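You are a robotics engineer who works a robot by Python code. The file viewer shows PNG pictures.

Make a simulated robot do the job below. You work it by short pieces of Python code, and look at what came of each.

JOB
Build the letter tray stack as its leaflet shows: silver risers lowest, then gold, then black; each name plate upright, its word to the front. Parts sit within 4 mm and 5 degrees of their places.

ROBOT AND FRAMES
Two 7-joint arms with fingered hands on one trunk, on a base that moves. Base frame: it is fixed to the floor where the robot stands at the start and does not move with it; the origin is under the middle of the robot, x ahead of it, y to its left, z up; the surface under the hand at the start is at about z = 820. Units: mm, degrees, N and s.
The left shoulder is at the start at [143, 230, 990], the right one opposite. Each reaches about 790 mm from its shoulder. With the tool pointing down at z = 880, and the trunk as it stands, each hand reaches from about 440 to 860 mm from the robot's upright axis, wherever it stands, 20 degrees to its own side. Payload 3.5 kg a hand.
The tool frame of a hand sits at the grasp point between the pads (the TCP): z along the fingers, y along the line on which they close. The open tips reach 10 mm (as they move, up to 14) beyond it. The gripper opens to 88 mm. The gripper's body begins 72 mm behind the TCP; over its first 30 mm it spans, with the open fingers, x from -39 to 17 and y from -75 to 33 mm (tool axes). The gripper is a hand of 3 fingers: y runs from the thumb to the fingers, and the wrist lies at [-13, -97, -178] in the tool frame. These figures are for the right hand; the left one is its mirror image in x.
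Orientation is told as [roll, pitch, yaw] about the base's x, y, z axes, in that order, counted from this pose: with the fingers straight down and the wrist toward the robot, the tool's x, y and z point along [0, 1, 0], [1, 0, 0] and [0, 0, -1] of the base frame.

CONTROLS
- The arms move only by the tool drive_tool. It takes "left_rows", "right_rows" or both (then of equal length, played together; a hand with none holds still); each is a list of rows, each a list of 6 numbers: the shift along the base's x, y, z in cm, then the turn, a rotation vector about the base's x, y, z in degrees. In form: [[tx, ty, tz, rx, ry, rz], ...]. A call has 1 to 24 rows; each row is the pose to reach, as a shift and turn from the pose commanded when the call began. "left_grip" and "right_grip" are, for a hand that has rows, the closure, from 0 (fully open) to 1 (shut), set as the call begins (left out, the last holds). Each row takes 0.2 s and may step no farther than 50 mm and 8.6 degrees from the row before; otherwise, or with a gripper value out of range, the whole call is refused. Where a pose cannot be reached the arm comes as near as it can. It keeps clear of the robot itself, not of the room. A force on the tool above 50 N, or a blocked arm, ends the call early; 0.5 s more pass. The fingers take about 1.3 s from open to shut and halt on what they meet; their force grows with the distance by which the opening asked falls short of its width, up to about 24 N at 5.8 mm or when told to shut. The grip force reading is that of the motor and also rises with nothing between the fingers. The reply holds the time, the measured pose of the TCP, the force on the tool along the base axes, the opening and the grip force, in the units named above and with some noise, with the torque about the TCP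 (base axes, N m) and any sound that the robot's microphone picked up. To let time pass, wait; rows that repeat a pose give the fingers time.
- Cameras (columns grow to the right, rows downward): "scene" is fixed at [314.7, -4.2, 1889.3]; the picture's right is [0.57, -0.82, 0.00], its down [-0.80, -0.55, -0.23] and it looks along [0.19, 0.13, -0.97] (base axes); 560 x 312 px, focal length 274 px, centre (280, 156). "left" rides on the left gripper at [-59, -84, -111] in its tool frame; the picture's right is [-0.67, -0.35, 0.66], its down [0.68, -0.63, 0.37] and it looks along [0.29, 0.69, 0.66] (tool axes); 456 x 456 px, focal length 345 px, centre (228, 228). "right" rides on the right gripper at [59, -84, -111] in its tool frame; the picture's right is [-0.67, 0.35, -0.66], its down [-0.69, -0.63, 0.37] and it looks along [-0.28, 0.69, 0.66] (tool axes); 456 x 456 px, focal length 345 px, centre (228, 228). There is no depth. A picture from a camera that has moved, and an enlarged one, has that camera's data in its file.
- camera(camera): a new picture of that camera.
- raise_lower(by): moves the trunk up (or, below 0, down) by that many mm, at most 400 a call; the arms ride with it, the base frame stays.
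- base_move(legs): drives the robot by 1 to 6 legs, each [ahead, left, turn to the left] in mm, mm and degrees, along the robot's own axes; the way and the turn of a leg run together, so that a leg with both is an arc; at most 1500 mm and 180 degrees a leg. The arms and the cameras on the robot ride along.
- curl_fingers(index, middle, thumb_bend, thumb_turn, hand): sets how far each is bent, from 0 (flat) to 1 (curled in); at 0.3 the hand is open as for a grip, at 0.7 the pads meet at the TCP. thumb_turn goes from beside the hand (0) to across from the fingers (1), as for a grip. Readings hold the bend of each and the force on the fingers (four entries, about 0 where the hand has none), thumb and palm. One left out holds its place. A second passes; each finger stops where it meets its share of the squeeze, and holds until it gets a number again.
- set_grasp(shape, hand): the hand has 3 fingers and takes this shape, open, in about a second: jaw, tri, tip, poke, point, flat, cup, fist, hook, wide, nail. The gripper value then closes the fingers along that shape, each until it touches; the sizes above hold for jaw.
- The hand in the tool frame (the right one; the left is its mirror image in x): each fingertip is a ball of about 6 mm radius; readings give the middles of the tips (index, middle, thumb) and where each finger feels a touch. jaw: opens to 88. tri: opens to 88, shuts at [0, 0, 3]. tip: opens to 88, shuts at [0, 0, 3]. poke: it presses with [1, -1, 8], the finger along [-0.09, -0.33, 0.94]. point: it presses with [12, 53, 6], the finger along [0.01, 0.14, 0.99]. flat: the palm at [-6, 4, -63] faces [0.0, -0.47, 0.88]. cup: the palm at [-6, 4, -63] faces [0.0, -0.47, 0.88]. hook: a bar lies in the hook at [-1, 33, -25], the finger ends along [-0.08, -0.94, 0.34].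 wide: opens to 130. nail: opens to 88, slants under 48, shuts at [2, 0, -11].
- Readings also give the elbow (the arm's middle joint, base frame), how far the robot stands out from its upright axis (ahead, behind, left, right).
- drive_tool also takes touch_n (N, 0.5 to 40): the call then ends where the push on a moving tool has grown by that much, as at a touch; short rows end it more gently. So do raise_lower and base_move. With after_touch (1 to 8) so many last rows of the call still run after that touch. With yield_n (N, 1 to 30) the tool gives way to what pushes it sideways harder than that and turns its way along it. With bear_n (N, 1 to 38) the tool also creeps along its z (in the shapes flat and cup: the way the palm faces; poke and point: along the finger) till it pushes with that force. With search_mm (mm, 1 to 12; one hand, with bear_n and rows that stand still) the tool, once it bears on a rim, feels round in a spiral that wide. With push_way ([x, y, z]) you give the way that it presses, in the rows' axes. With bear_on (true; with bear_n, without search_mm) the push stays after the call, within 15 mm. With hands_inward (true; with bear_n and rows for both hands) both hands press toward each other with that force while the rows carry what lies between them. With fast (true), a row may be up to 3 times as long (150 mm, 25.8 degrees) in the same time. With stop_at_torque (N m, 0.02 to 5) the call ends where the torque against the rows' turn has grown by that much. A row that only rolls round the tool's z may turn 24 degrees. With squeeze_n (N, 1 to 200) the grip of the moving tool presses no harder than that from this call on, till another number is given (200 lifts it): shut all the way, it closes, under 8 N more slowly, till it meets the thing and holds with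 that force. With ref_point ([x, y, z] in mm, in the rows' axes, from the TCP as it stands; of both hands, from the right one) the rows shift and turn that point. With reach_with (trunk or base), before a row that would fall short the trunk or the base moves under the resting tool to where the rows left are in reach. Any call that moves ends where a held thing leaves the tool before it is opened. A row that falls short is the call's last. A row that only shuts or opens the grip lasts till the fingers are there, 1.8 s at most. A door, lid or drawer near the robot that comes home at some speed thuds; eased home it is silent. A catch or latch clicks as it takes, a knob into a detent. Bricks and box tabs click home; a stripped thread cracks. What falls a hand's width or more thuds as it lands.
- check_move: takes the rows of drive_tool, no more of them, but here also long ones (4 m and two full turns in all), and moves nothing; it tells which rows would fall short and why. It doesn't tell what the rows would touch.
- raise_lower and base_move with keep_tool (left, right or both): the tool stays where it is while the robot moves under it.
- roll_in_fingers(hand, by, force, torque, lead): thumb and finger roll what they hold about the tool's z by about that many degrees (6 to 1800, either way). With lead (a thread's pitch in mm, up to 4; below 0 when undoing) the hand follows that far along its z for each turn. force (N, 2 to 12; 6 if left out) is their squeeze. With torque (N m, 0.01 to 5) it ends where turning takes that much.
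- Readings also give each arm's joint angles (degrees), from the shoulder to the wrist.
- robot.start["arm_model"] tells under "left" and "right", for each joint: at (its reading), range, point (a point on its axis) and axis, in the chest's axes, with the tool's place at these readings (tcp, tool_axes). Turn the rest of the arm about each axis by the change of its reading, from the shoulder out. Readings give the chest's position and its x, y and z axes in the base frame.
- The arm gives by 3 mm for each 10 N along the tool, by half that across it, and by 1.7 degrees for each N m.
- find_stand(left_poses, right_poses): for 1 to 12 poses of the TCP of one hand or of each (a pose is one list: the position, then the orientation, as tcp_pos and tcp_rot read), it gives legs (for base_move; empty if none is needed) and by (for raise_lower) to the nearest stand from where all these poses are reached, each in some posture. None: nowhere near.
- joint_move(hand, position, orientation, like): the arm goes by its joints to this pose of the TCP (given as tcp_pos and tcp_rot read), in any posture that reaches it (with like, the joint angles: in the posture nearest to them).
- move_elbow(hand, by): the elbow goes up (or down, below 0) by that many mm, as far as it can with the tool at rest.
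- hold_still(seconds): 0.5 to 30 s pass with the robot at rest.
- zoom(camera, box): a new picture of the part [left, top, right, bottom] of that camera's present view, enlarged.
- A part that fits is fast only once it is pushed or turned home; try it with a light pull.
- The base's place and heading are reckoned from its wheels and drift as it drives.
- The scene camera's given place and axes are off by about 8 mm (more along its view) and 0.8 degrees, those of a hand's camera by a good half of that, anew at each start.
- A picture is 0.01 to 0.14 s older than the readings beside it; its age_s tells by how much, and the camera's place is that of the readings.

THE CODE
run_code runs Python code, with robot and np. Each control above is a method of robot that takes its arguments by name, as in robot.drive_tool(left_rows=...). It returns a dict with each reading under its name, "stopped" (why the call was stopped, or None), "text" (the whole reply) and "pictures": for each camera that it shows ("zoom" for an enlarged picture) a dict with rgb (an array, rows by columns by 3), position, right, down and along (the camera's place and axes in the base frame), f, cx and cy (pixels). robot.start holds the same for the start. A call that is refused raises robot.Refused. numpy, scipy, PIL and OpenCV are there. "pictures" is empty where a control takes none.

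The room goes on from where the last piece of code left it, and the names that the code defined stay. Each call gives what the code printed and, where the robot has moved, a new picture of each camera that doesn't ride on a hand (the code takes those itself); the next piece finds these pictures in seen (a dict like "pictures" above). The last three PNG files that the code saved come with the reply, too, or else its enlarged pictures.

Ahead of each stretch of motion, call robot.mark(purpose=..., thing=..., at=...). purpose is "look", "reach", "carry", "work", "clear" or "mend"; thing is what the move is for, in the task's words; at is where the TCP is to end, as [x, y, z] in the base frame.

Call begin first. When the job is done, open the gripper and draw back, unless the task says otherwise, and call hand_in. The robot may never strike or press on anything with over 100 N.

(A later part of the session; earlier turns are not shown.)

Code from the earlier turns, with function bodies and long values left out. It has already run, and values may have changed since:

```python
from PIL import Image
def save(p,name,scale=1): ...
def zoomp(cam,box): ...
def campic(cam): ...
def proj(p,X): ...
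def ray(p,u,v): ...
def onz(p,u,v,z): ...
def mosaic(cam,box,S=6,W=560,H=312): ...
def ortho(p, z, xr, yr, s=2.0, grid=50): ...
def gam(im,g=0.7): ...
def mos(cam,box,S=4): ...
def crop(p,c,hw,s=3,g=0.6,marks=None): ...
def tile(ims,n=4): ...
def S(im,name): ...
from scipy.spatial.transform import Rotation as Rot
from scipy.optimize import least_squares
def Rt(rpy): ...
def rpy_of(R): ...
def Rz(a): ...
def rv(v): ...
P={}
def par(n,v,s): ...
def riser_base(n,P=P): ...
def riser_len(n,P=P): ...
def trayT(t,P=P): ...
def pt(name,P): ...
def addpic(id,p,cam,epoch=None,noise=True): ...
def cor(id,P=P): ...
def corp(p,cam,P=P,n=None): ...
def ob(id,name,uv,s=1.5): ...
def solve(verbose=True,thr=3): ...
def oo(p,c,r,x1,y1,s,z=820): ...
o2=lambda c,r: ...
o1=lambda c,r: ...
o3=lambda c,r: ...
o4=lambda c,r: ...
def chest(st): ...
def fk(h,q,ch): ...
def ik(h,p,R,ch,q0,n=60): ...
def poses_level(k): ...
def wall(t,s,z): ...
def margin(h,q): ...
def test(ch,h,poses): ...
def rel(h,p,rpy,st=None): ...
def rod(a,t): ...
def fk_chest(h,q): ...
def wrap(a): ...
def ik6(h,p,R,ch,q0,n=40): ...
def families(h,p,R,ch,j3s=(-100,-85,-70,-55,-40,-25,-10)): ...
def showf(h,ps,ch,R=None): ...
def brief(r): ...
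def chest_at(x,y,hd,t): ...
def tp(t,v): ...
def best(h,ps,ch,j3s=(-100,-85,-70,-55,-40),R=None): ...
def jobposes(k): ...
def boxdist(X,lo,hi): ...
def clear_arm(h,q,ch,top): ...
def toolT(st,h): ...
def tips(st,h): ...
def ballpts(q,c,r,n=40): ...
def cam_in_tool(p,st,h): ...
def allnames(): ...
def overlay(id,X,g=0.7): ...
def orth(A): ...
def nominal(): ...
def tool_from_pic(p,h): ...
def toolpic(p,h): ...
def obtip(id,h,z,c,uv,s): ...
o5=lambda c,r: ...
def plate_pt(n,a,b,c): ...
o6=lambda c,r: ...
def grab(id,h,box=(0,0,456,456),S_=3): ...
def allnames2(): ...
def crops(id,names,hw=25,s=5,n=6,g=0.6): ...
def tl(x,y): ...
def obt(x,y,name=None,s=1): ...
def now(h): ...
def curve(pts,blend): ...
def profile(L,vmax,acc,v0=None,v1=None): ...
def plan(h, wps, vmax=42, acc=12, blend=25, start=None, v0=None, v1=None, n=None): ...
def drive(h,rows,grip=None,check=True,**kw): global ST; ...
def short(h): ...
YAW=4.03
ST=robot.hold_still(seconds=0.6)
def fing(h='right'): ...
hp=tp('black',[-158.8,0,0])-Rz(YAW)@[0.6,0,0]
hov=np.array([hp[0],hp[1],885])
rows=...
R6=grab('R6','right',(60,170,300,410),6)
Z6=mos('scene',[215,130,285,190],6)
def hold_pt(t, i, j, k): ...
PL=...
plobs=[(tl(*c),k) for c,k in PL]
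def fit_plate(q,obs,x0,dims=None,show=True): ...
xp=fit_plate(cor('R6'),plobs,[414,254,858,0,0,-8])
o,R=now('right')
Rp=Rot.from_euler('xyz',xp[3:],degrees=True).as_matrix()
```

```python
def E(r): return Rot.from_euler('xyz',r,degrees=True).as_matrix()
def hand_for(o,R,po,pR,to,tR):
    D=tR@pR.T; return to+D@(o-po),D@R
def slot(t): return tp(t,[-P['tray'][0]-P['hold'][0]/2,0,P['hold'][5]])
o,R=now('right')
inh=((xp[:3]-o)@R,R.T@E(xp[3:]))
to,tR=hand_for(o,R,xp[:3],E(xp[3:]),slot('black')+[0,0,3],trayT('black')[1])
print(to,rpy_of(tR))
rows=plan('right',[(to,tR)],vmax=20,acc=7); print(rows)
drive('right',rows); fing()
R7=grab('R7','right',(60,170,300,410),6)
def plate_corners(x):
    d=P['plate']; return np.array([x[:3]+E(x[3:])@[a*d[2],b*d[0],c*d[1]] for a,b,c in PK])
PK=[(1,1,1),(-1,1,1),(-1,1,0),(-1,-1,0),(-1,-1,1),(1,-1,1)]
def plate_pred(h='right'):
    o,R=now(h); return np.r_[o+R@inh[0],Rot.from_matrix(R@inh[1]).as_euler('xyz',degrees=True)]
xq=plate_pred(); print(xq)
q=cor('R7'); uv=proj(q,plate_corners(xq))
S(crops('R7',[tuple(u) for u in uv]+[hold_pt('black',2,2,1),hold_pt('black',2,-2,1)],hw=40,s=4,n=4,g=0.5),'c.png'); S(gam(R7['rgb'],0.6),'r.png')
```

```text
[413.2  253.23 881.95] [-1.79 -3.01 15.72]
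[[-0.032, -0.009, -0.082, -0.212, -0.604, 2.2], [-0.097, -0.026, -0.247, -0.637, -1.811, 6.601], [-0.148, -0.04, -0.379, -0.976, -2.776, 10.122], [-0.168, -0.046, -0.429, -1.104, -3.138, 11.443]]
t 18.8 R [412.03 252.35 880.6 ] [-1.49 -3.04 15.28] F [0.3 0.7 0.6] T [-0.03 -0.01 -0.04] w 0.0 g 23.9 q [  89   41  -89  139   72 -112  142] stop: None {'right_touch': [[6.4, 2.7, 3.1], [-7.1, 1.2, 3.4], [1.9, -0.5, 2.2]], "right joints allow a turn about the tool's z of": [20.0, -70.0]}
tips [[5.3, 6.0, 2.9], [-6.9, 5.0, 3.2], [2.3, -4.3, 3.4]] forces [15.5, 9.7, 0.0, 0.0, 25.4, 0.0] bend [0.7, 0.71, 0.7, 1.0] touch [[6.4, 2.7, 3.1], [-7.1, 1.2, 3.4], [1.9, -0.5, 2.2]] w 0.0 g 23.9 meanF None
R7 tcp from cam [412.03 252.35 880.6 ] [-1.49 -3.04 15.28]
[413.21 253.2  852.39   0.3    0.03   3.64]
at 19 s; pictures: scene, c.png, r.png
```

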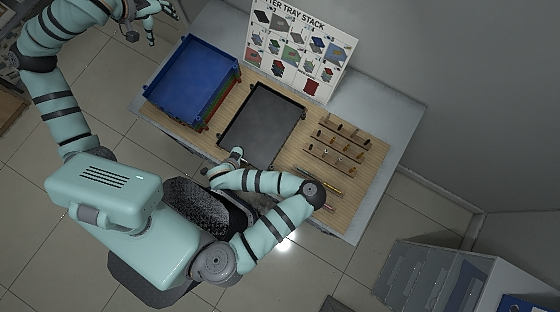

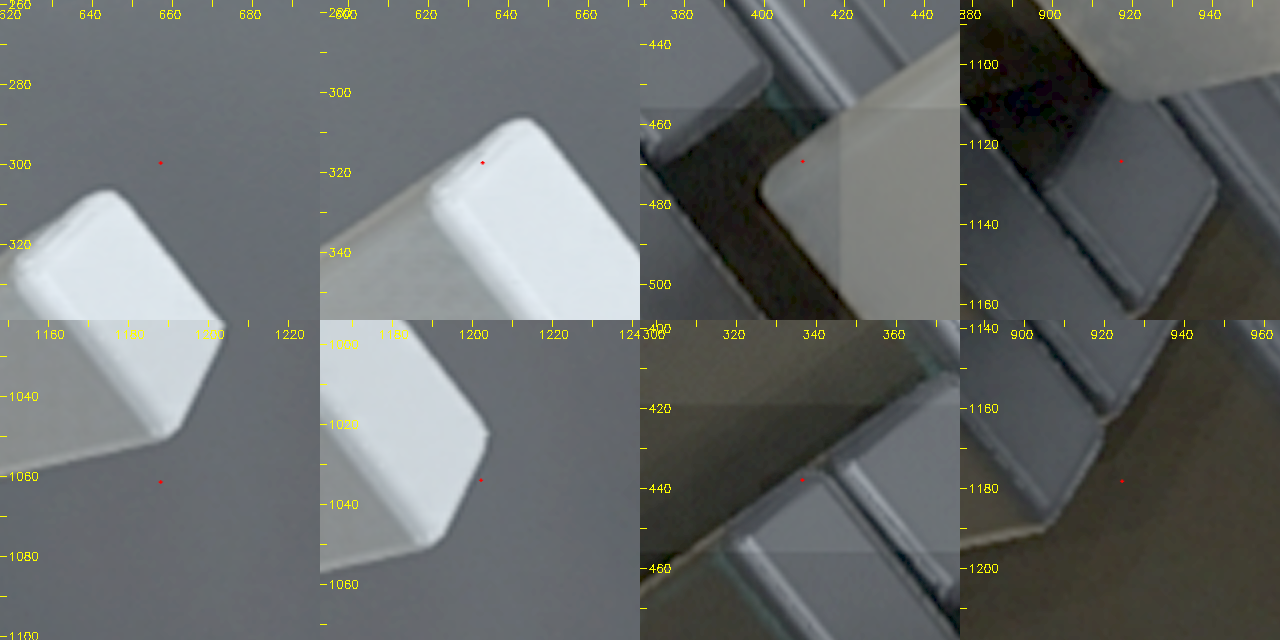

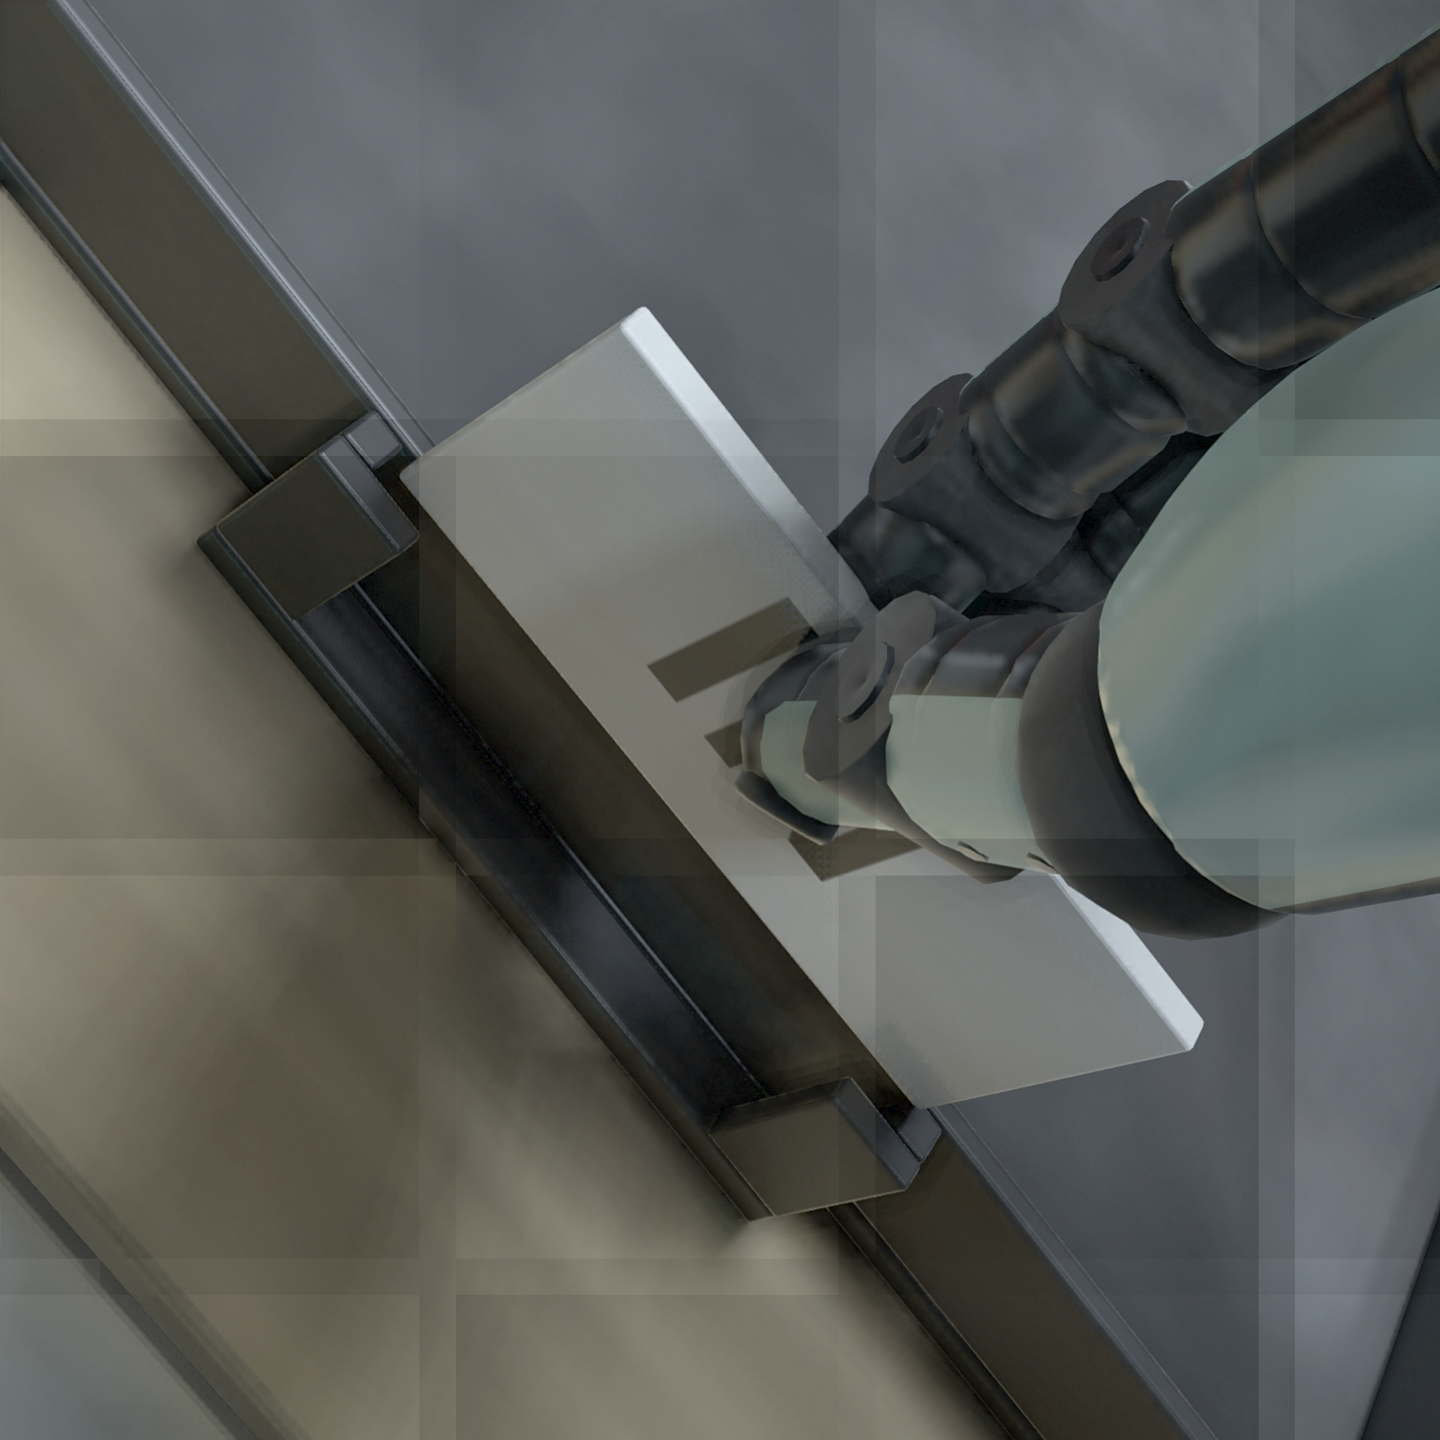

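```python
S(crops('R7',[(635,320),(405,465),(925,1115),(1195,1040),(370,435),(410,545),(205,540),(845,1085),(915,1175),(750,1210),(325,455),(295,615)],hw=40,s=4,n=4,g=0.45),'c.png')
print(ST['right_tcp_pos'],ST['right_tcp_rot'],campic('right')['age_s'])
```

```text
[411.7, 251.7, 881.5] [-1.5, -3.1, 15.2] 0.035
at 19 s; pictures: c.png
```

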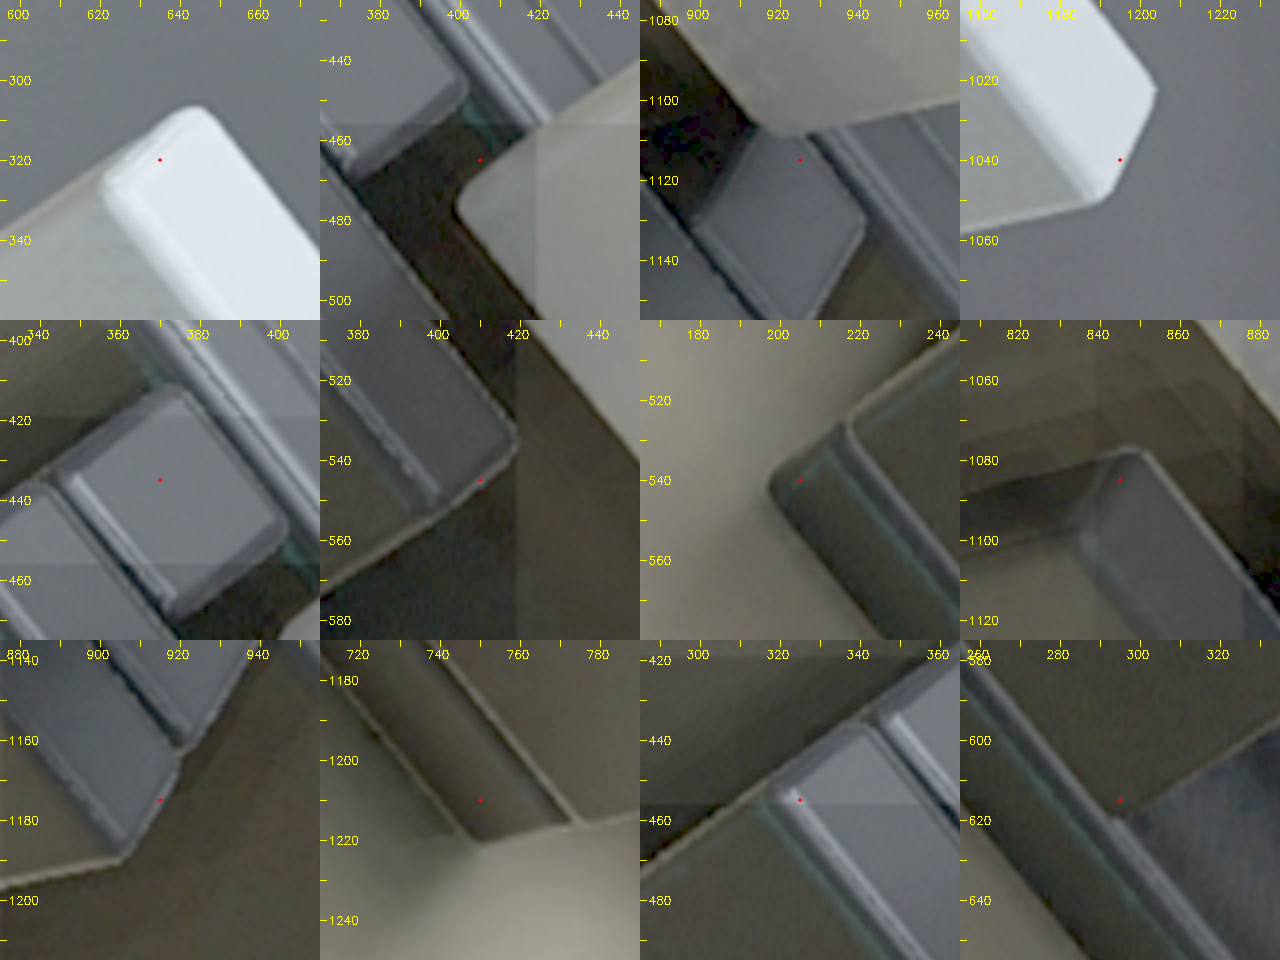

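```python
plobs=[(tl(*c),k) for c,k in zip([(200,100),(96,180),(448,200),(775,143),(1105,203),(1160,90)],PK)]
hobs=[(tl(*c),k) for c,k in[((182,380),(0,2,1)),((291,522),(0,1,1)),((176,618),(1,1,1)),((57,472),(1,2,1)),((523,440),(1,3,1)),((432,515),(2,3,1)),((763,484),(2,2,0)),((1136,443),(1,-3,1)),((1078,532),(2,-3,1)),((120,862),(2,-2,1)),((182,757),(1,-2,1)),((480,845),(2,-2,0)),((770,788),(2,2,1)),((1115,820),(2,3,2)),((870,225),(0,-2,1)),((692,228),(1,-1,1))]]
def fit_tray(q,t,obs,sig=(3,3,3,.3,.3,.3),show=True,ref=None):
    # rigid correction of the modelled tray as seen in this picture
    X=np.array([pt(n,P) for _,n in obs]); U=np.array([u for u,_ in obs]); c=X.mean(0) if ref is None else ref
    f=lambda x:np.r_[((proj(q,c+x[:3]+(X-c)@rv(x[3:]).T)-U)/1.5).ravel(),x/np.array(sig)]
    s=least_squares(f,np.zeros(6))
    if show: print('shift',s.x[:3],'turn',s.x[3:],'rms',np.sqrt(np.mean(s.fun[:-6]**2))*1.5,'sd',np.sqrt(np.diag(np.linalg.inv(s.jac.T@s.jac))))
    return s.x
q=cor('R7')
xp=fit_plate(q,plobs,xq)
dx=fit_tray(q,'black',[(u,hold_pt('black',*k)) for u,k in hobs],ref=slot('black'),sig=(3,3,3,1,1,1))
print('slot seen at',slot('black')+dx[:3],'plate minus slot',xp[:3]-slot('black')-dx[:3])
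```

```text
plate bottom centre [412.94 253.6  852.58] rpy [ 0.63 -0.33  5.85] res [-1.1  0.4  1.8 -0.  -0.9 -0.7  1.7  0.5 -0.5 -0.  -0.9 -0.1] sd [0.19 0.1  0.21 0.19 0.24 0.19]
shift [-0.99 -0.05 -1.54] turn [ 0.15 -0.15  0.03] rms 1.1728444192617278 sd [0.14 0.04 0.19 0.22 0.26 0.16]
slot seen at [413.41 253.9  849.19] plate minus slot [-0.48 -0.3   3.38]
at 19 s; pictures: none, as the robot has not moved
```

```python
LP=[campic('left')['position']]
o,R=now('right')
sR=rv(dx[3:])@trayT('black')[1]; so=slot('black')+dx[:3]
def row_to(o,R,to,tR): return np.round(np.r_[(to-o)/10,Rot.from_matrix(tR@R.T).as_rotvec(degrees=True)],3).tolist()
rows=[row_to(o,R,*hand_for(o,R,xp[:3],E(xp[3:]),so+[0,0,z],sR)) for z in (2.5,1.2,-0.5,-3,-7,-11,-15,-17.5,-19.5)]
print(rows)
drive('right',rows,touch_n=4); fing(); LP.append(campic('left')['position']); print(LP)
R8=grab('R8','right',(60,170,300,410),6); S(gam(R8['rgb'],0.6),'r.png')
```

```text
[[0.05, 0.058, -0.087, -0.502, 0.118, -1.772], [0.05, 0.058, -0.217, -0.502, 0.118, -1.772], [0.05, 0.058, -0.387, -0.502, 0.118, -1.772], [0.05, 0.058, -0.637, -0.502, 0.118, -1.772], [0.05, 0.058, -1.037, -0.502, 0.118, -1.772], [0.05, 0.058, -1.437, -0.502, 0.118, -1.772], [0.05, 0.058, -1.837, -0.502, 0.118, -1.772], [0.05, 0.058, -2.087, -0.502, 0.118, -1.772], [0.05, 0.058, -2.287, -0.502, 0.118, -1.772]]
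t 20.2 R [411.61 253.65 879.45] [-2.06 -2.55 13.65] F [-0.6  0.3  0.7] T [0.01 0.02 0.01] w 0.0 g 24.1 q [  90   40  -89  138   74 -114  144] stop: stopped in row 4 (right hand): the force on the tool changed by as much as was asked; the commanded pose now lies on the row's line, as far along as the tool got {'right_touch': [[6.0, 4.1, 3.7], [-7.0, 1.4, 2.8], [1.3, 0.1, 2.8]], "right joints allow a turn about the tool's z of": [10.0, -330.0], 'stopped in row 4 (right hand)': "the force on the tool changed by as much as was asked; the commanded pose now lies on the row's line, as far along as the tool got"}
tips [[4.8, 5.9, 3.3], [-8.0, 4.6, 2.8], [2.3, -4.3, 3.4]] forces [15.0, 9.8, 0.0, 0.1, 24.9, 0.1] bend [0.7, 0.71, 0.7, 1.0] touch [[6.0, 4.1, 3.7], [-7.0, 1.4, 2.8], [1.3, 0.1, 2.8]] w 0.0 g 24.1 meanF None
[array([ 457.4,  476.8, 1376.7]), array([ 457.5,  476.7, 1376.7])]
R8 tcp from cam [411.61 253.65 879.45] [-2.06 -2.55 13.65]
at 20 s; pictures: scene, r.png
```

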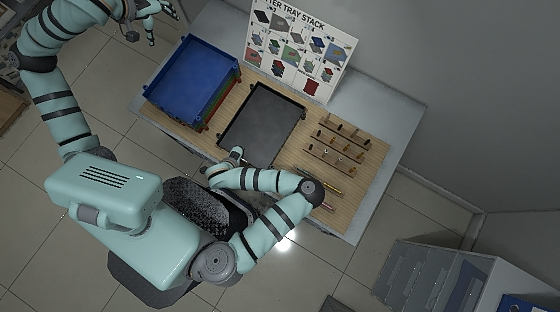

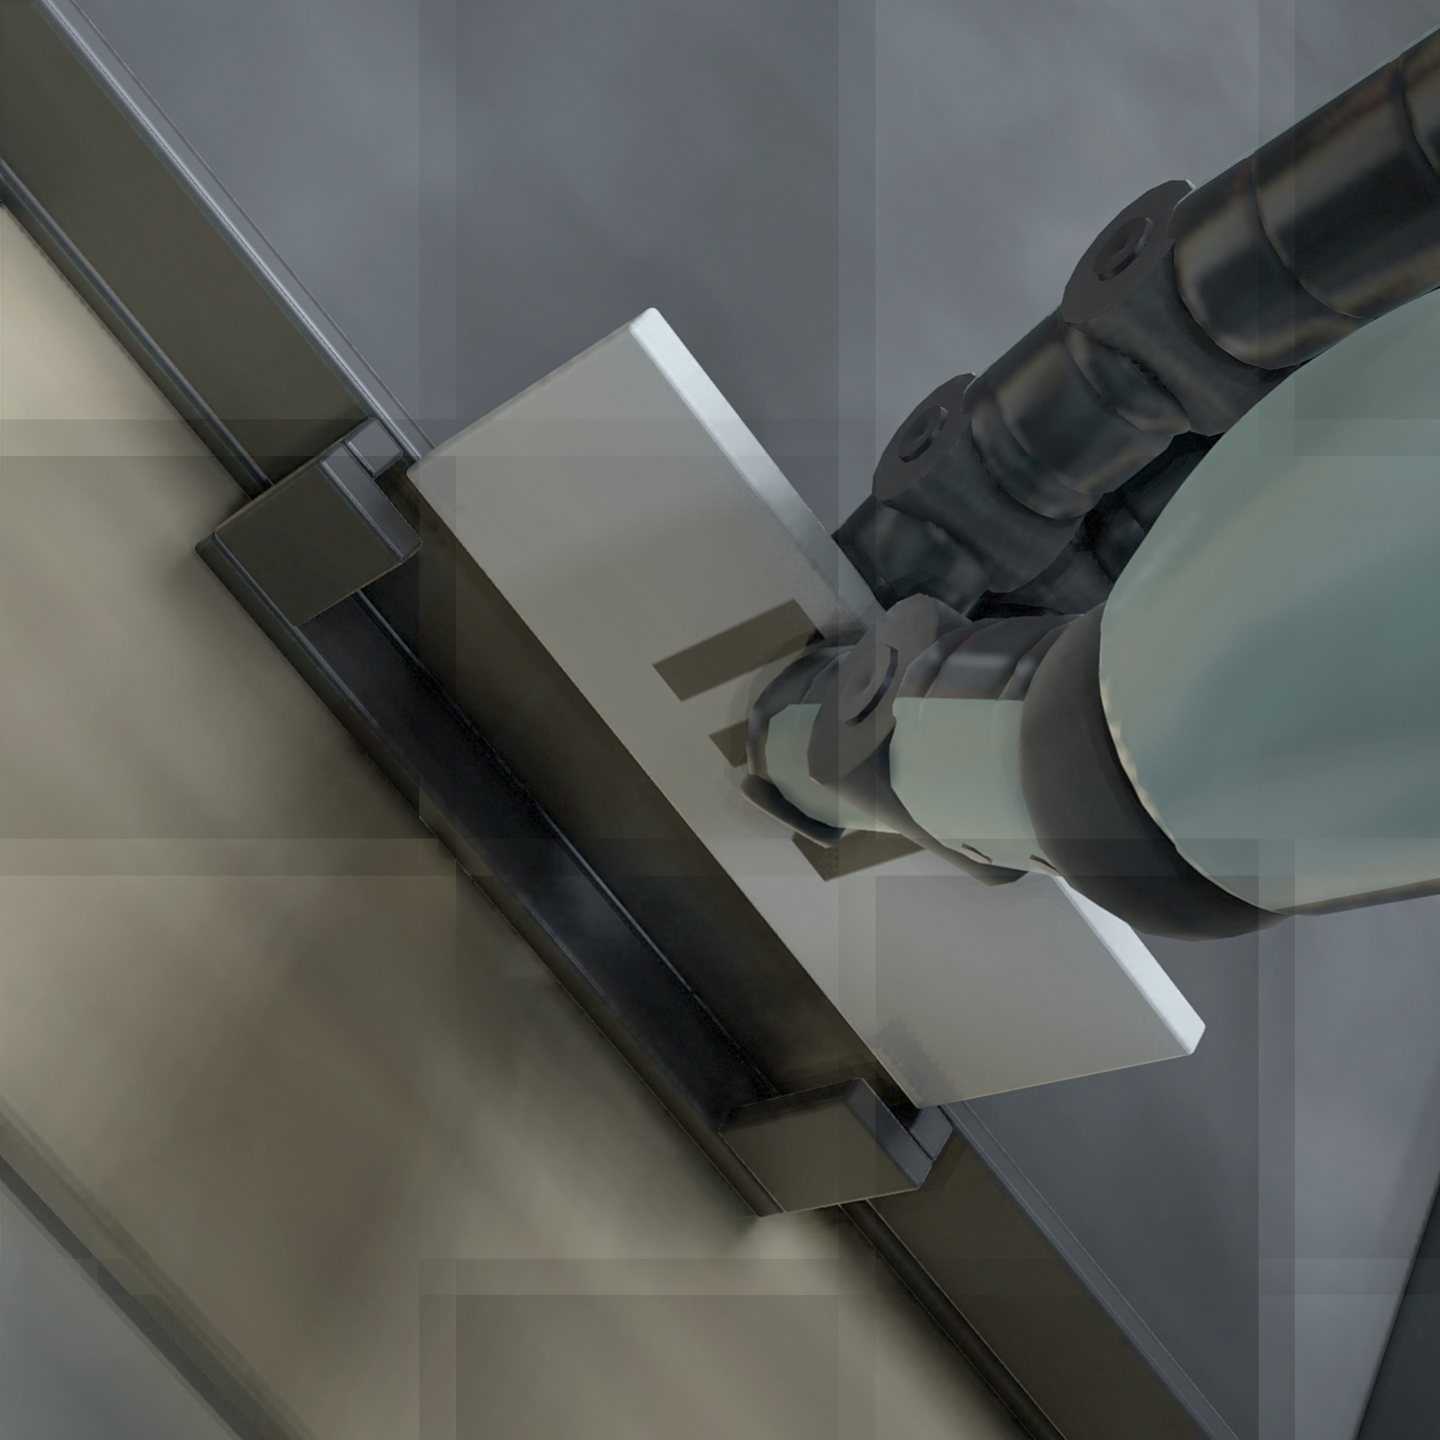

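```python
S(crops('R8',[(645,320),(415,470),(925,1110),(1195,1040),(375,440),(410,550),(205,545),(855,1090),(925,1170),(760,1210),(330,460),(300,620)],hw=40,s=4,n=4,g=0.45),'c.png')
```

```text
at 20 s; pictures: c.png
```

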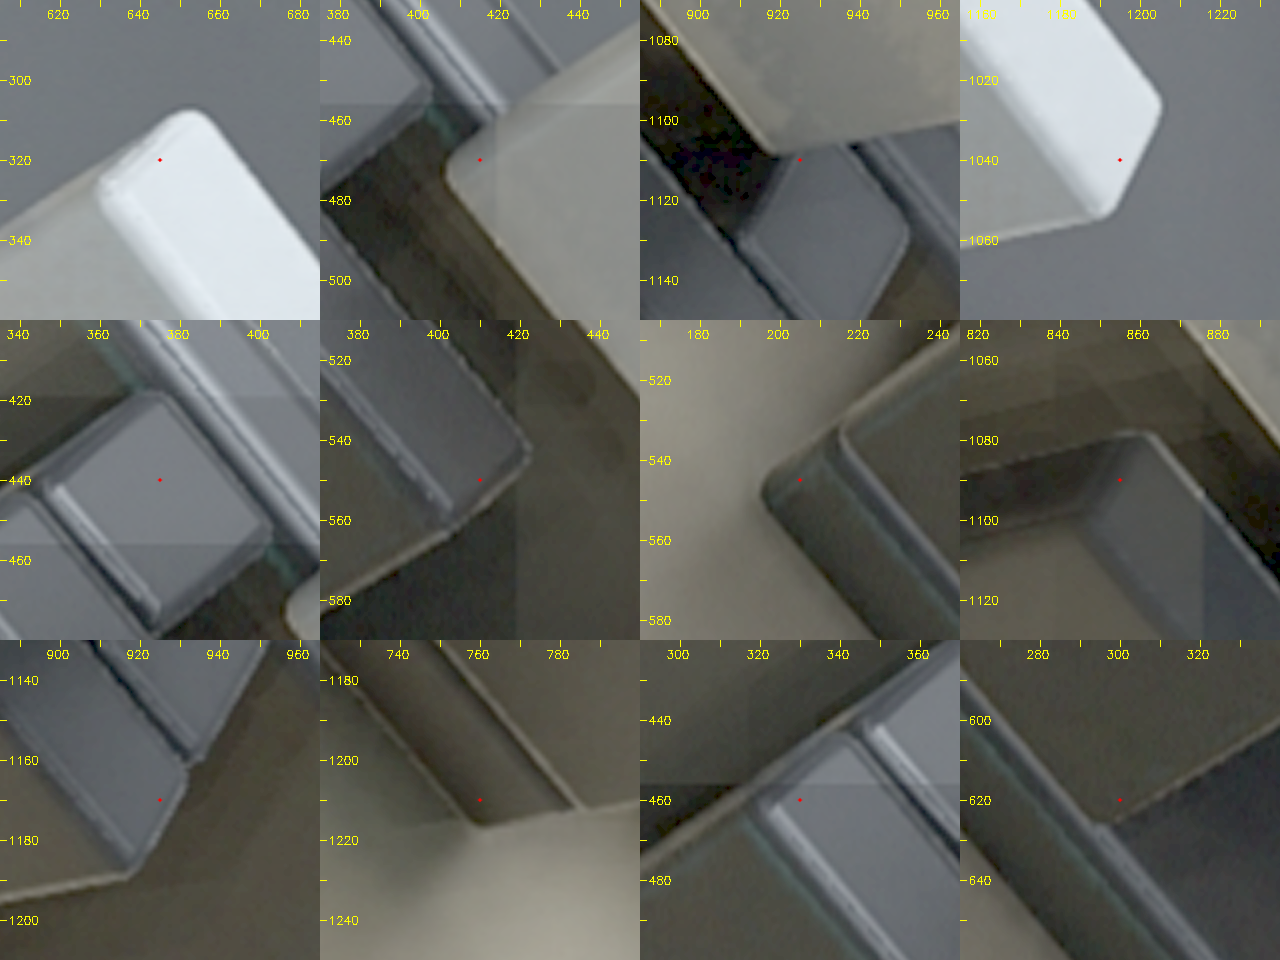

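```python
plobs=[(tl(*c),k) for c,k in zip([(196,103),(92,183),(440,168),(772,158),(1108,219),(1165,104)],PK)]
hobs=[(tl(*c),k) for c,k in[((160,386),(0,2,1)),((275,532),(0,1,1)),((159,630),(1,1,1)),((40,483),(1,2,1)),((536,455),(1,3,1)),((446,535),(2,3,1)),((755,488),(2,2,0)),((1146,428),(1,-3,1)),((1083,514),(2,-3,1)),((130,878),(2,-2,1)),((192,768),(1,-2,1)),((482,830),(2,-2,0)),((755,798),(2,2,1)),((1100,828),(2,3,2)),((913,235),(0,-2,1)),((735,238),(1,-1,1))]]
q=cor('R8')
xp=fit_plate(q,plobs,xq)
dx=fit_tray(q,'black',[(u,hold_pt('black',*k)) for u,k in hobs],ref=slot('black'),sig=(3,3,3,1,1,1))
print('slot seen at',slot('black')+dx[:3],'plate minus slot',xp[:3]-slot('black')-dx[:3])
sR=rv(dx[3:])@trayT('black')[1]; so=slot('black')+dx[:3]
print('corners in slot frame',(plate_corners(xp)-so)@sR)
```

```text
plate bottom centre [412.82 254.43 851.42] rpy [ 0.52 -0.28  4.01] res [-0.9  0.5  1.9  0.1 -1.4 -1.1  2.5  0.8 -0.7 -0.4 -1.4  0.1] sd [0.19 0.1  0.21 0.19 0.24 0.19]
shift [-2.02  0.37 -1.56] turn [ 0.18 -0.   -0.05] rms 1.1598837688232462 sd [0.14 0.04 0.2  0.21 0.26 0.16]
slot seen at [412.38 254.32 849.17] plate minus slot [0.44 0.11 2.24]
corners in slot frame [[  1.76  34.65  33.21]
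 [ -1.16  34.65  33.19]
 [ -1.02  34.83   2.44]
 [ -1.01 -34.65   2.03]
 [ -1.15 -34.84  32.78]
 [  1.76 -34.84  32.8 ]]
at 20 s; pictures: none, as the robot has not moved
```

```python
o,R=now('right')
rows=[row_to(o,R,*hand_for(o,R,xp[:3],E(xp[3:]),so+sR@[-0.1,0,z],sR)) for z in (1.5,0.3,-1.5,-4,-7.5,-11,-15,-17.5,-19.5)]
print(rows[0])
drive('right',rows,touch_n=5); fing()
R9=grab('R9','right',(60,170,300,410),4); S(gam(R9['rgb'],0.6),'r.png')
```

```text
[-0.042, 0.005, -0.073, -0.355, 0.237, -0.003]
t 21.4 R [411.32 254.17 879.26] [-2.05 -2.56 13.65] F [-0.2 -0.1  2.1] T [ 0.02  0.01 -0.02] w 0.0 g 23.8 q [  90   40  -89  138   74 -114  144] stop: stopped in row 4 (right hand): the force on the tool changed by as much as was asked; the commanded pose now lies on the row's line, as far along as the tool got {'right_touch': [[4.6, 3.8, 2.7], [-9.7, 1.3, 2.9], [-0.5, -0.5, 3.3]], "right joints allow a turn about the tool's z of": [10.0, -330.0], 'stopped in row 4 (right hand)': "the force on the tool changed by as much as was asked; the commanded pose now lies on the row's line, as far along as the tool got"}
tips [[5.5, 7.5, 2.7], [-10.4, 5.2, 2.1], [-0.4, -3.9, 3.2]] forces [16.0, 8.4, 0.0, 0.0, 24.5, 0.0] bend [0.7, 0.71, 0.7, 1.0] touch [[4.6, 3.8, 2.7], [-9.7, 1.3, 2.9], [-0.5, -0.5, 3.3]] w 0.0 g 23.8 meanF None
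R9 tcp from cam [411.32 254.17 879.26] [-2.05 -2.56 13.65]
at 21 s; pictures: scene, r.png
```

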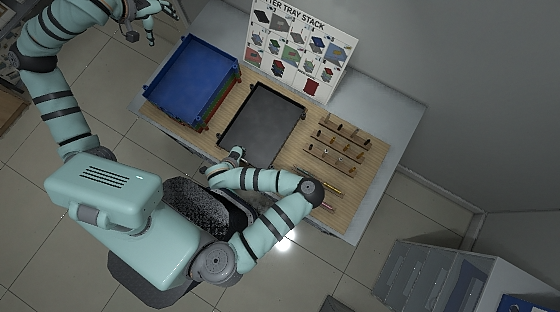

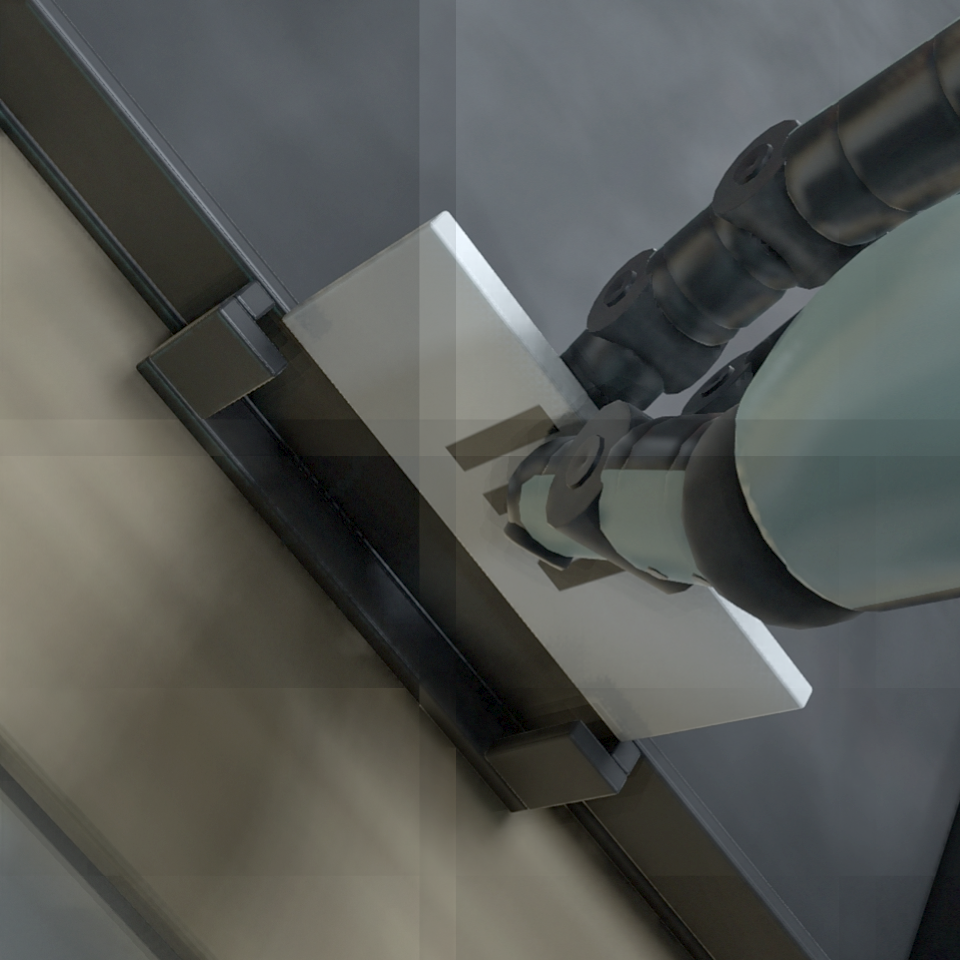

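```python
R9=grab('R9','right',(60,170,300,410),6)
za=zoomp('right',[100,225,160,285]); zb_=zoomp('right',[180,330,240,390])
S(tile([crop(za,(228,228),228,1,0.45),crop(zb_,(228,228),228,1,0.45)],2).repeat(1,0),'a.png')
Image.open('a.png').resize((1596,798),Image.BICUBIC).save('a.png')
S(crops('R9',[(660,325),(430,475),(935,1108),(1210,1045),(380,440),(415,552),(212,548),(862,1090),(930,1170),(768,1210),(335,462),(308,625)],hw=40,s=4,n=4,g=0.45),'c.png')
```

```text
R9 tcp from cam [411.32 254.17 879.26] [-2.05 -2.56 13.65]
at 21 s; pictures: a.png, c.png
```

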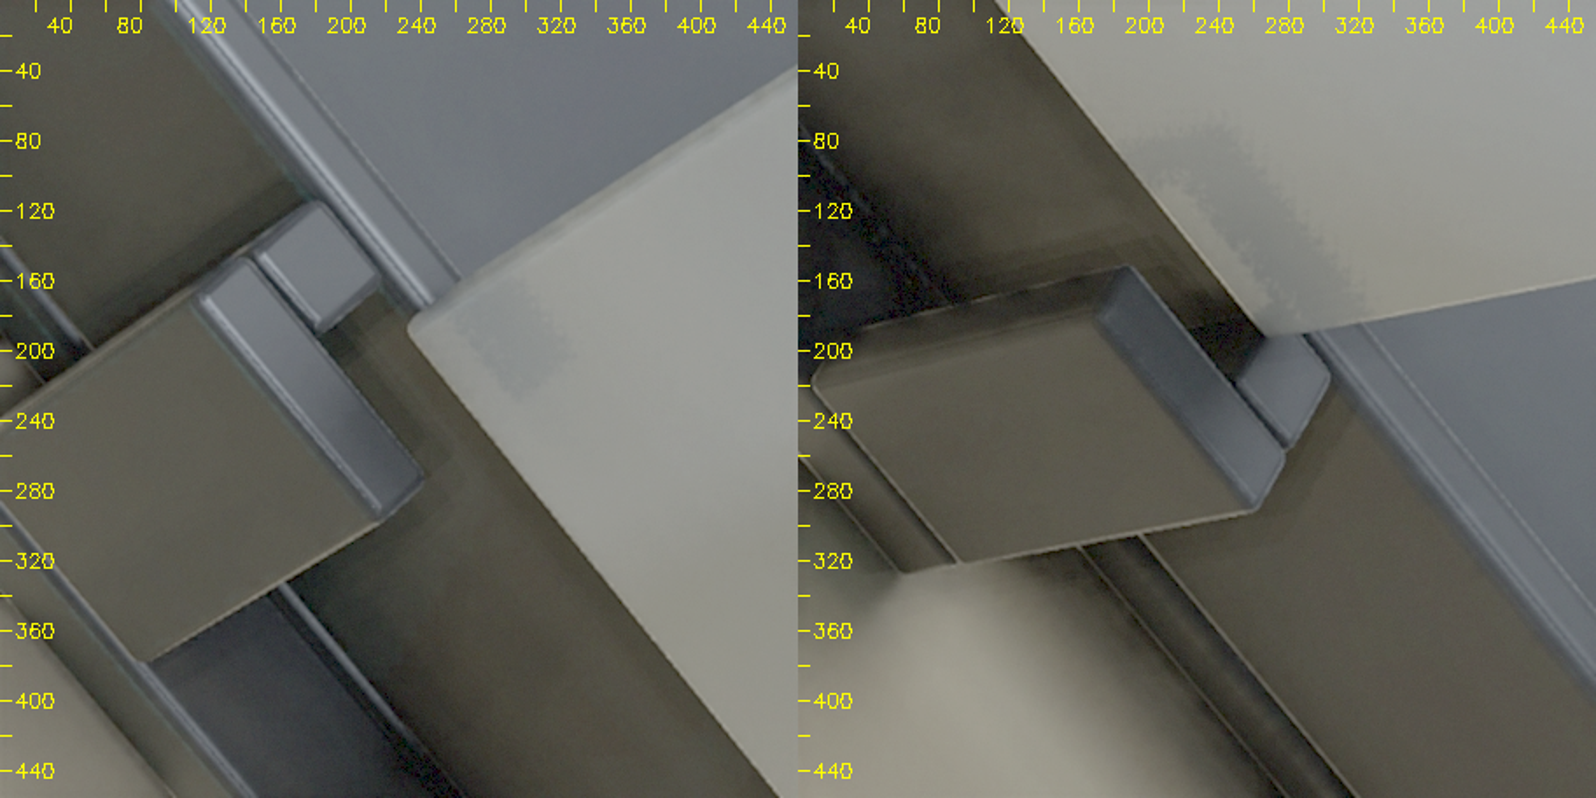

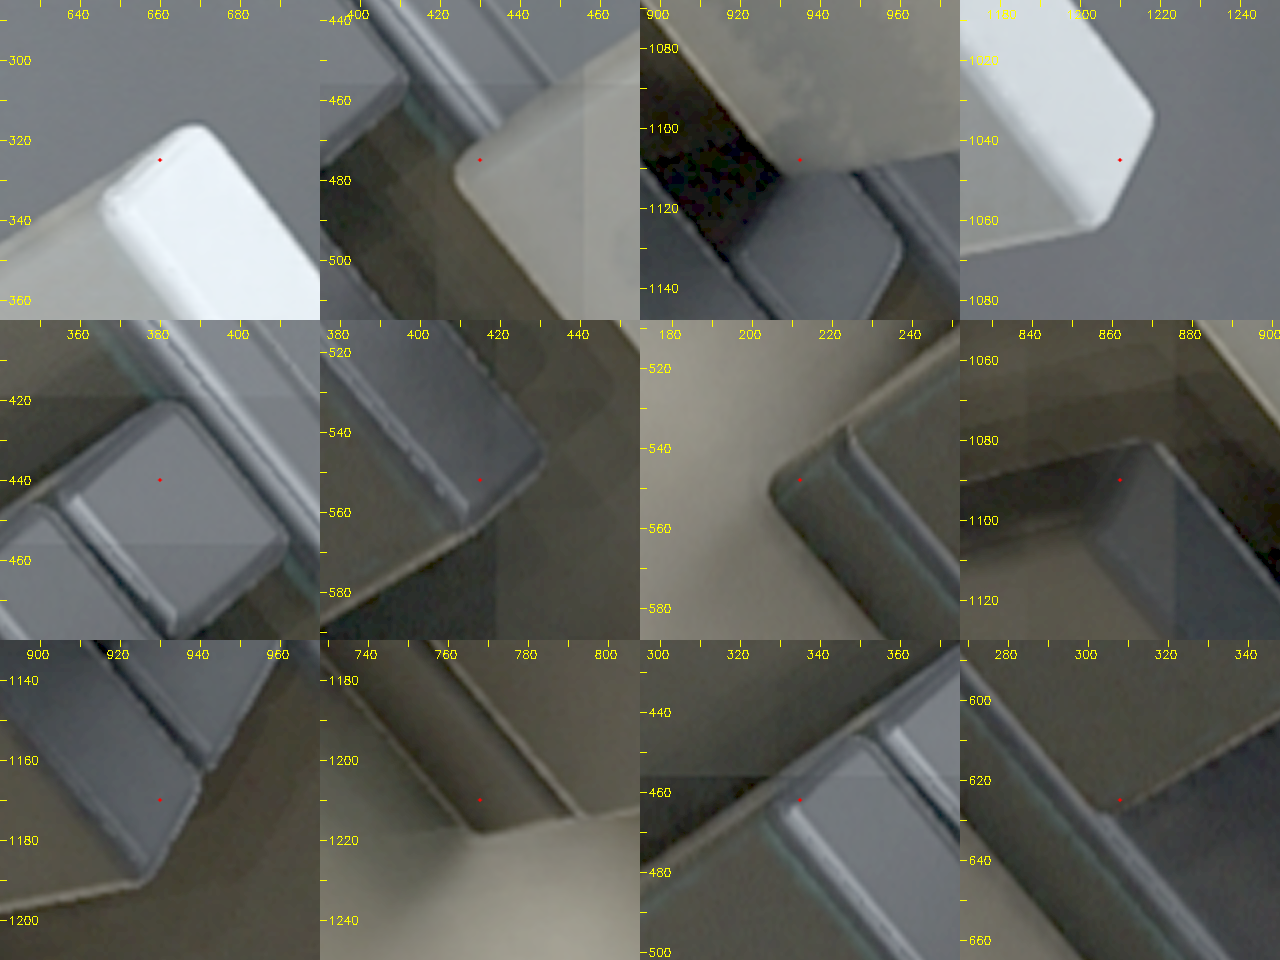

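```python
plobs=[(tl(*c),k) for c,k in zip([(200,117),(97,197),(448,170),(790,176),(1100,230),(1158,117)],PK)]
hobs=[(tl(*c),k) for c,k in[((177,394),(0,2,1)),((293,541),(0,1,1)),((177,639),(1,1,1)),((56,491),(1,2,1)),((551,455),(1,3,1)),((461,536),(2,3,1)),((762,486),(2,2,0)),((1155,437),(1,-3,1)),((1092,524),(2,-3,1)),((145,885),(2,-2,1)),((207,776),(1,-2,1)),((480,838),(2,-2,0)),((773,800),(2,2,1)),((1104,817),(2,3,2)),((906,248),(0,-2,1)),((728,250),(1,-1,1))]]
q=cor('R9')
xp=fit_plate(q,plobs,xq)
dx=fit_tray(q,'black',[(u,hold_pt('black',*k)) for u,k in hobs],ref=slot('black'),sig=(3,3,3,1,1,1))
sR=rv(dx[3:])@trayT('black')[1]; so=slot('black')+dx[:3]
print('corners in slot frame',(plate_corners(xp)-so)@sR)
def hit(q,uv,o,R,ax,val):
    a=(q['position']-o)@R; d=ray(q,*uv)@R; return a+d*(val-a[ax])/d[ax]
for c in[(470,100),(245,440),(900,215)]: print('wall top front edge',hit(q,tl(*c),so,sR,0,P['hold'][0]/2))
for z in(0.5,1.0,1.5): print(z,hit(q,plobs[2][0],so,sR,2,z),hit(q,plobs[3][0],so,sR,2,z))
```

```text
plate bottom centre [413.29 253.86 851.61] rpy [ 0.59 -1.02  3.98] res [-0.9  0.7  1.6  0.6 -1.1 -1.8  2.1  1.4 -0.4 -0.3 -1.2 -0.5] sd [0.2  0.11 0.21 0.18 0.24 0.19]
shift [-2.    0.33 -1.36] turn [ 0.18  0.05 -0.04] rms 1.2039159764600886 sd [0.14 0.04 0.2  0.21 0.26 0.16]
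corners in slot frame [[  1.75  34.06  33.25]
 [ -1.16  34.06  33.2 ]
 [ -0.59  34.27   2.45]
 [ -0.61 -35.21   1.96]
 [ -1.18 -35.43  32.71]
 [  1.73 -35.43  32.76]]
wall top front edge [ 1.95 34.81  0.98]
wall top front edge [ 1.95 37.97  0.79]
wall top front edge [  1.95 -38.62   0.52]
0.5 [ 0.82 33.98  0.5 ] [  0.37 -35.79   0.5 ]
1.0 [ 0.45 34.01  1.  ] [  0.  -35.5   1. ]
1.5 [ 0.08 34.05  1.5 ] [ -0.36 -35.21   1.5 ]
at 21 s; pictures: none, as the robot has not moved
```

```python
sh=sR@[-1.7,0.7,0]
rows=[np.round(np.r_[(sh*f+[0,0,z])/10,0,0,0],3).tolist() for f,z in ((0.5,0.9),(1,0.9),(1,-0.3),(1,-2),(1,-5),(1,-9),(1,-13),(1,-17),(1,-19.5),(1,-21))]
drive('right',rows,touch_n=5); fing()
R10=grab('R10','right',(60,170,300,410),4); S(gam(R10['rgb'],0.6),'r.png')
```

```text
t 24.1 R [411.27 255.71 861.39] [-2.11 -2.67 13.7 ] F [ 0.7 -0.6  1.8] T [ 0.03  0.01 -0.05] w 0.0 g 23.9 q [  87   38  -91  136   70 -113  144] stop: stopped in row 10 (right hand): the force on the tool changed by as much as was asked; the commanded pose now lies on the row's line, as far along as the tool got {'right_touch': [[3.9, 3.1, 3.1], [-5.1, 2.9, 3.4], [0.6, -1.0, 3.3]], "right joints allow a turn about the tool's z of": [10.0, -70.0], 'stopped in row 10 (right hand)': "the force on the tool changed by as much as was asked; the commanded pose now lies on the row's line, as far along as the tool got"}
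tips [[5.3, 5.6, 2.9], [-6.0, 5.3, 2.5], [-0.4, -3.9, 3.2]] forces [15.6, 10.6, 0.0, 0.1, 25.9, 0.0] bend [0.7, 0.7, 0.7, 1.0] touch [[3.9, 3.1, 3.1], [-5.1, 2.9, 3.4], [0.6, -1.0, 3.3]] w 0.0 g 23.9 meanF None
R10 tcp from cam [411.27 255.71 861.39] [-2.11 -2.67 13.7 ]
at 24 s; pictures: scene, r.png
```

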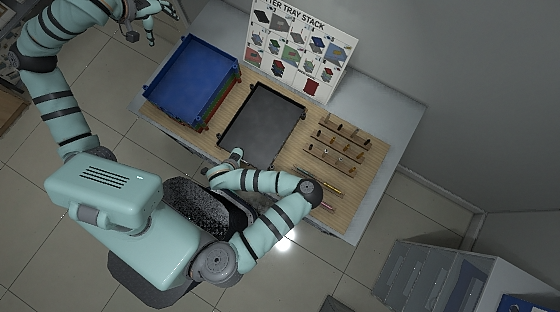

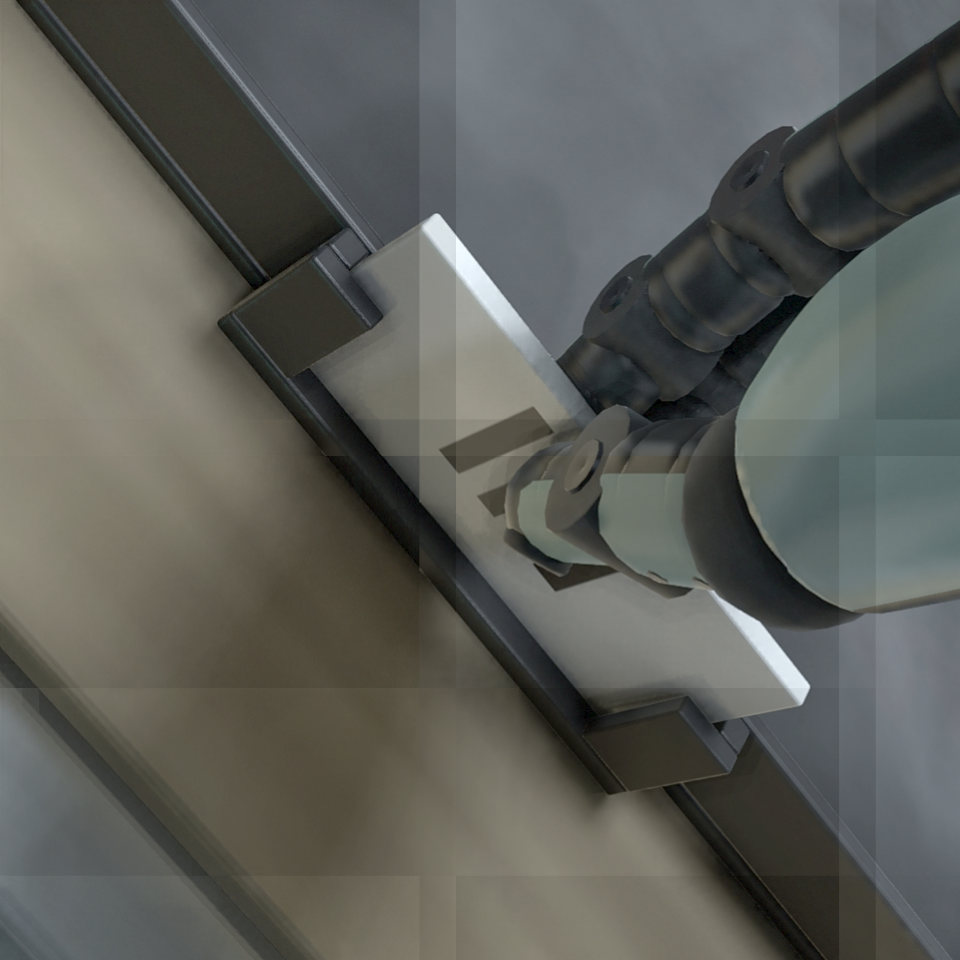

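```python
robot.mark(purpose='work',thing='white name plate',at=[411,255,859])
o0,_=now('right')
rows=[[0,0,-z/10,0,0,0] for z in (1.5,3,4,4,4)]
drive('right',rows,check=False); fing(); print(ST['text'][-600:])
za=zoomp('right',[110,220,190,300]); zb_=zoomp('right',[180,310,260,390])
S(tile([crop(za,(228,228),228,1,0.45),crop(zb_,(228,228),228,1,0.45)],2),'a.png')
Image.open('a.png').resize((1596,798),Image.BICUBIC).save('a.png')
```

```text
t 25.2 R [411.12 255.1  860.37] [-2.26 -2.41 13.75] F [-0.1  0.   9.6] T [ 0.02 -0.02 -0.01] w 0.0 g 24.0 q [  87   38  -91  136   70 -113  144] stop: None {'left_mean force': [-0.28, -0.08, 0.49], 'right_mean force': [-0.32, 0.29, 9.7], 'right_touch': [[4.5, 3.2, 2.3], [-7.8, 0.9, 2.0], [-0.5, -0.5, 3.4]], "right joints allow a turn about the tool's z of": [10.0, -70.0]}
tips [[4.3, 5.5, 3.5], [-8.7, 4.3, 2.0], [-0.5, -4.5, 3.7]] forces [15.9, 10.5, 0.0, 0.0, 26.2, 0.1] bend [0.7, 0.71, 0.7, 1.0] touch [[4.5, 3.2, 2.3], [-7.8, 0.9, 2.0], [-0.5, -0.5, 3.4]] w 0.0 g 24.0 meanF [-0.32, 0.29, 9.7]
s: [15.9, 10.5, 0.0, 0.0, 26.2, 0.1]
right_fingertips: [[4.3, 5.5, 3.5], [-8.7, 4.3, 2.0], [-0.5, -4.5, 3.7]]
right_touch: [[4.5, 3.2, 2.3], [-7.8, 0.9, 2.0], [-0.5, -0.5, 3.4]]
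right_joint angles: [87.1, 38.1, -91.0, 136.1, 70.2, -113.2, 143.9]
right_elbow: [417.2, -36.0, 1100.2]
right joints allow a turn about the tool's z of: [10.0, -70.0]
trunk travel left (down, up): [-206.0, 248.0]
robot x, y, heading: [41.8, 279.7, 0.3]
stands out: [562.0, 241.0, 514.0, 387.0]
chest position: [66.2, 280.3, 1128.6]
chest axes: [[0.9862, 0.0053, -0.1654], [-0.0055, 1.0, -0.0007], [0.1654, 0.0017, 0.9862]]
at 25 s; pictures: scene, a.png
```

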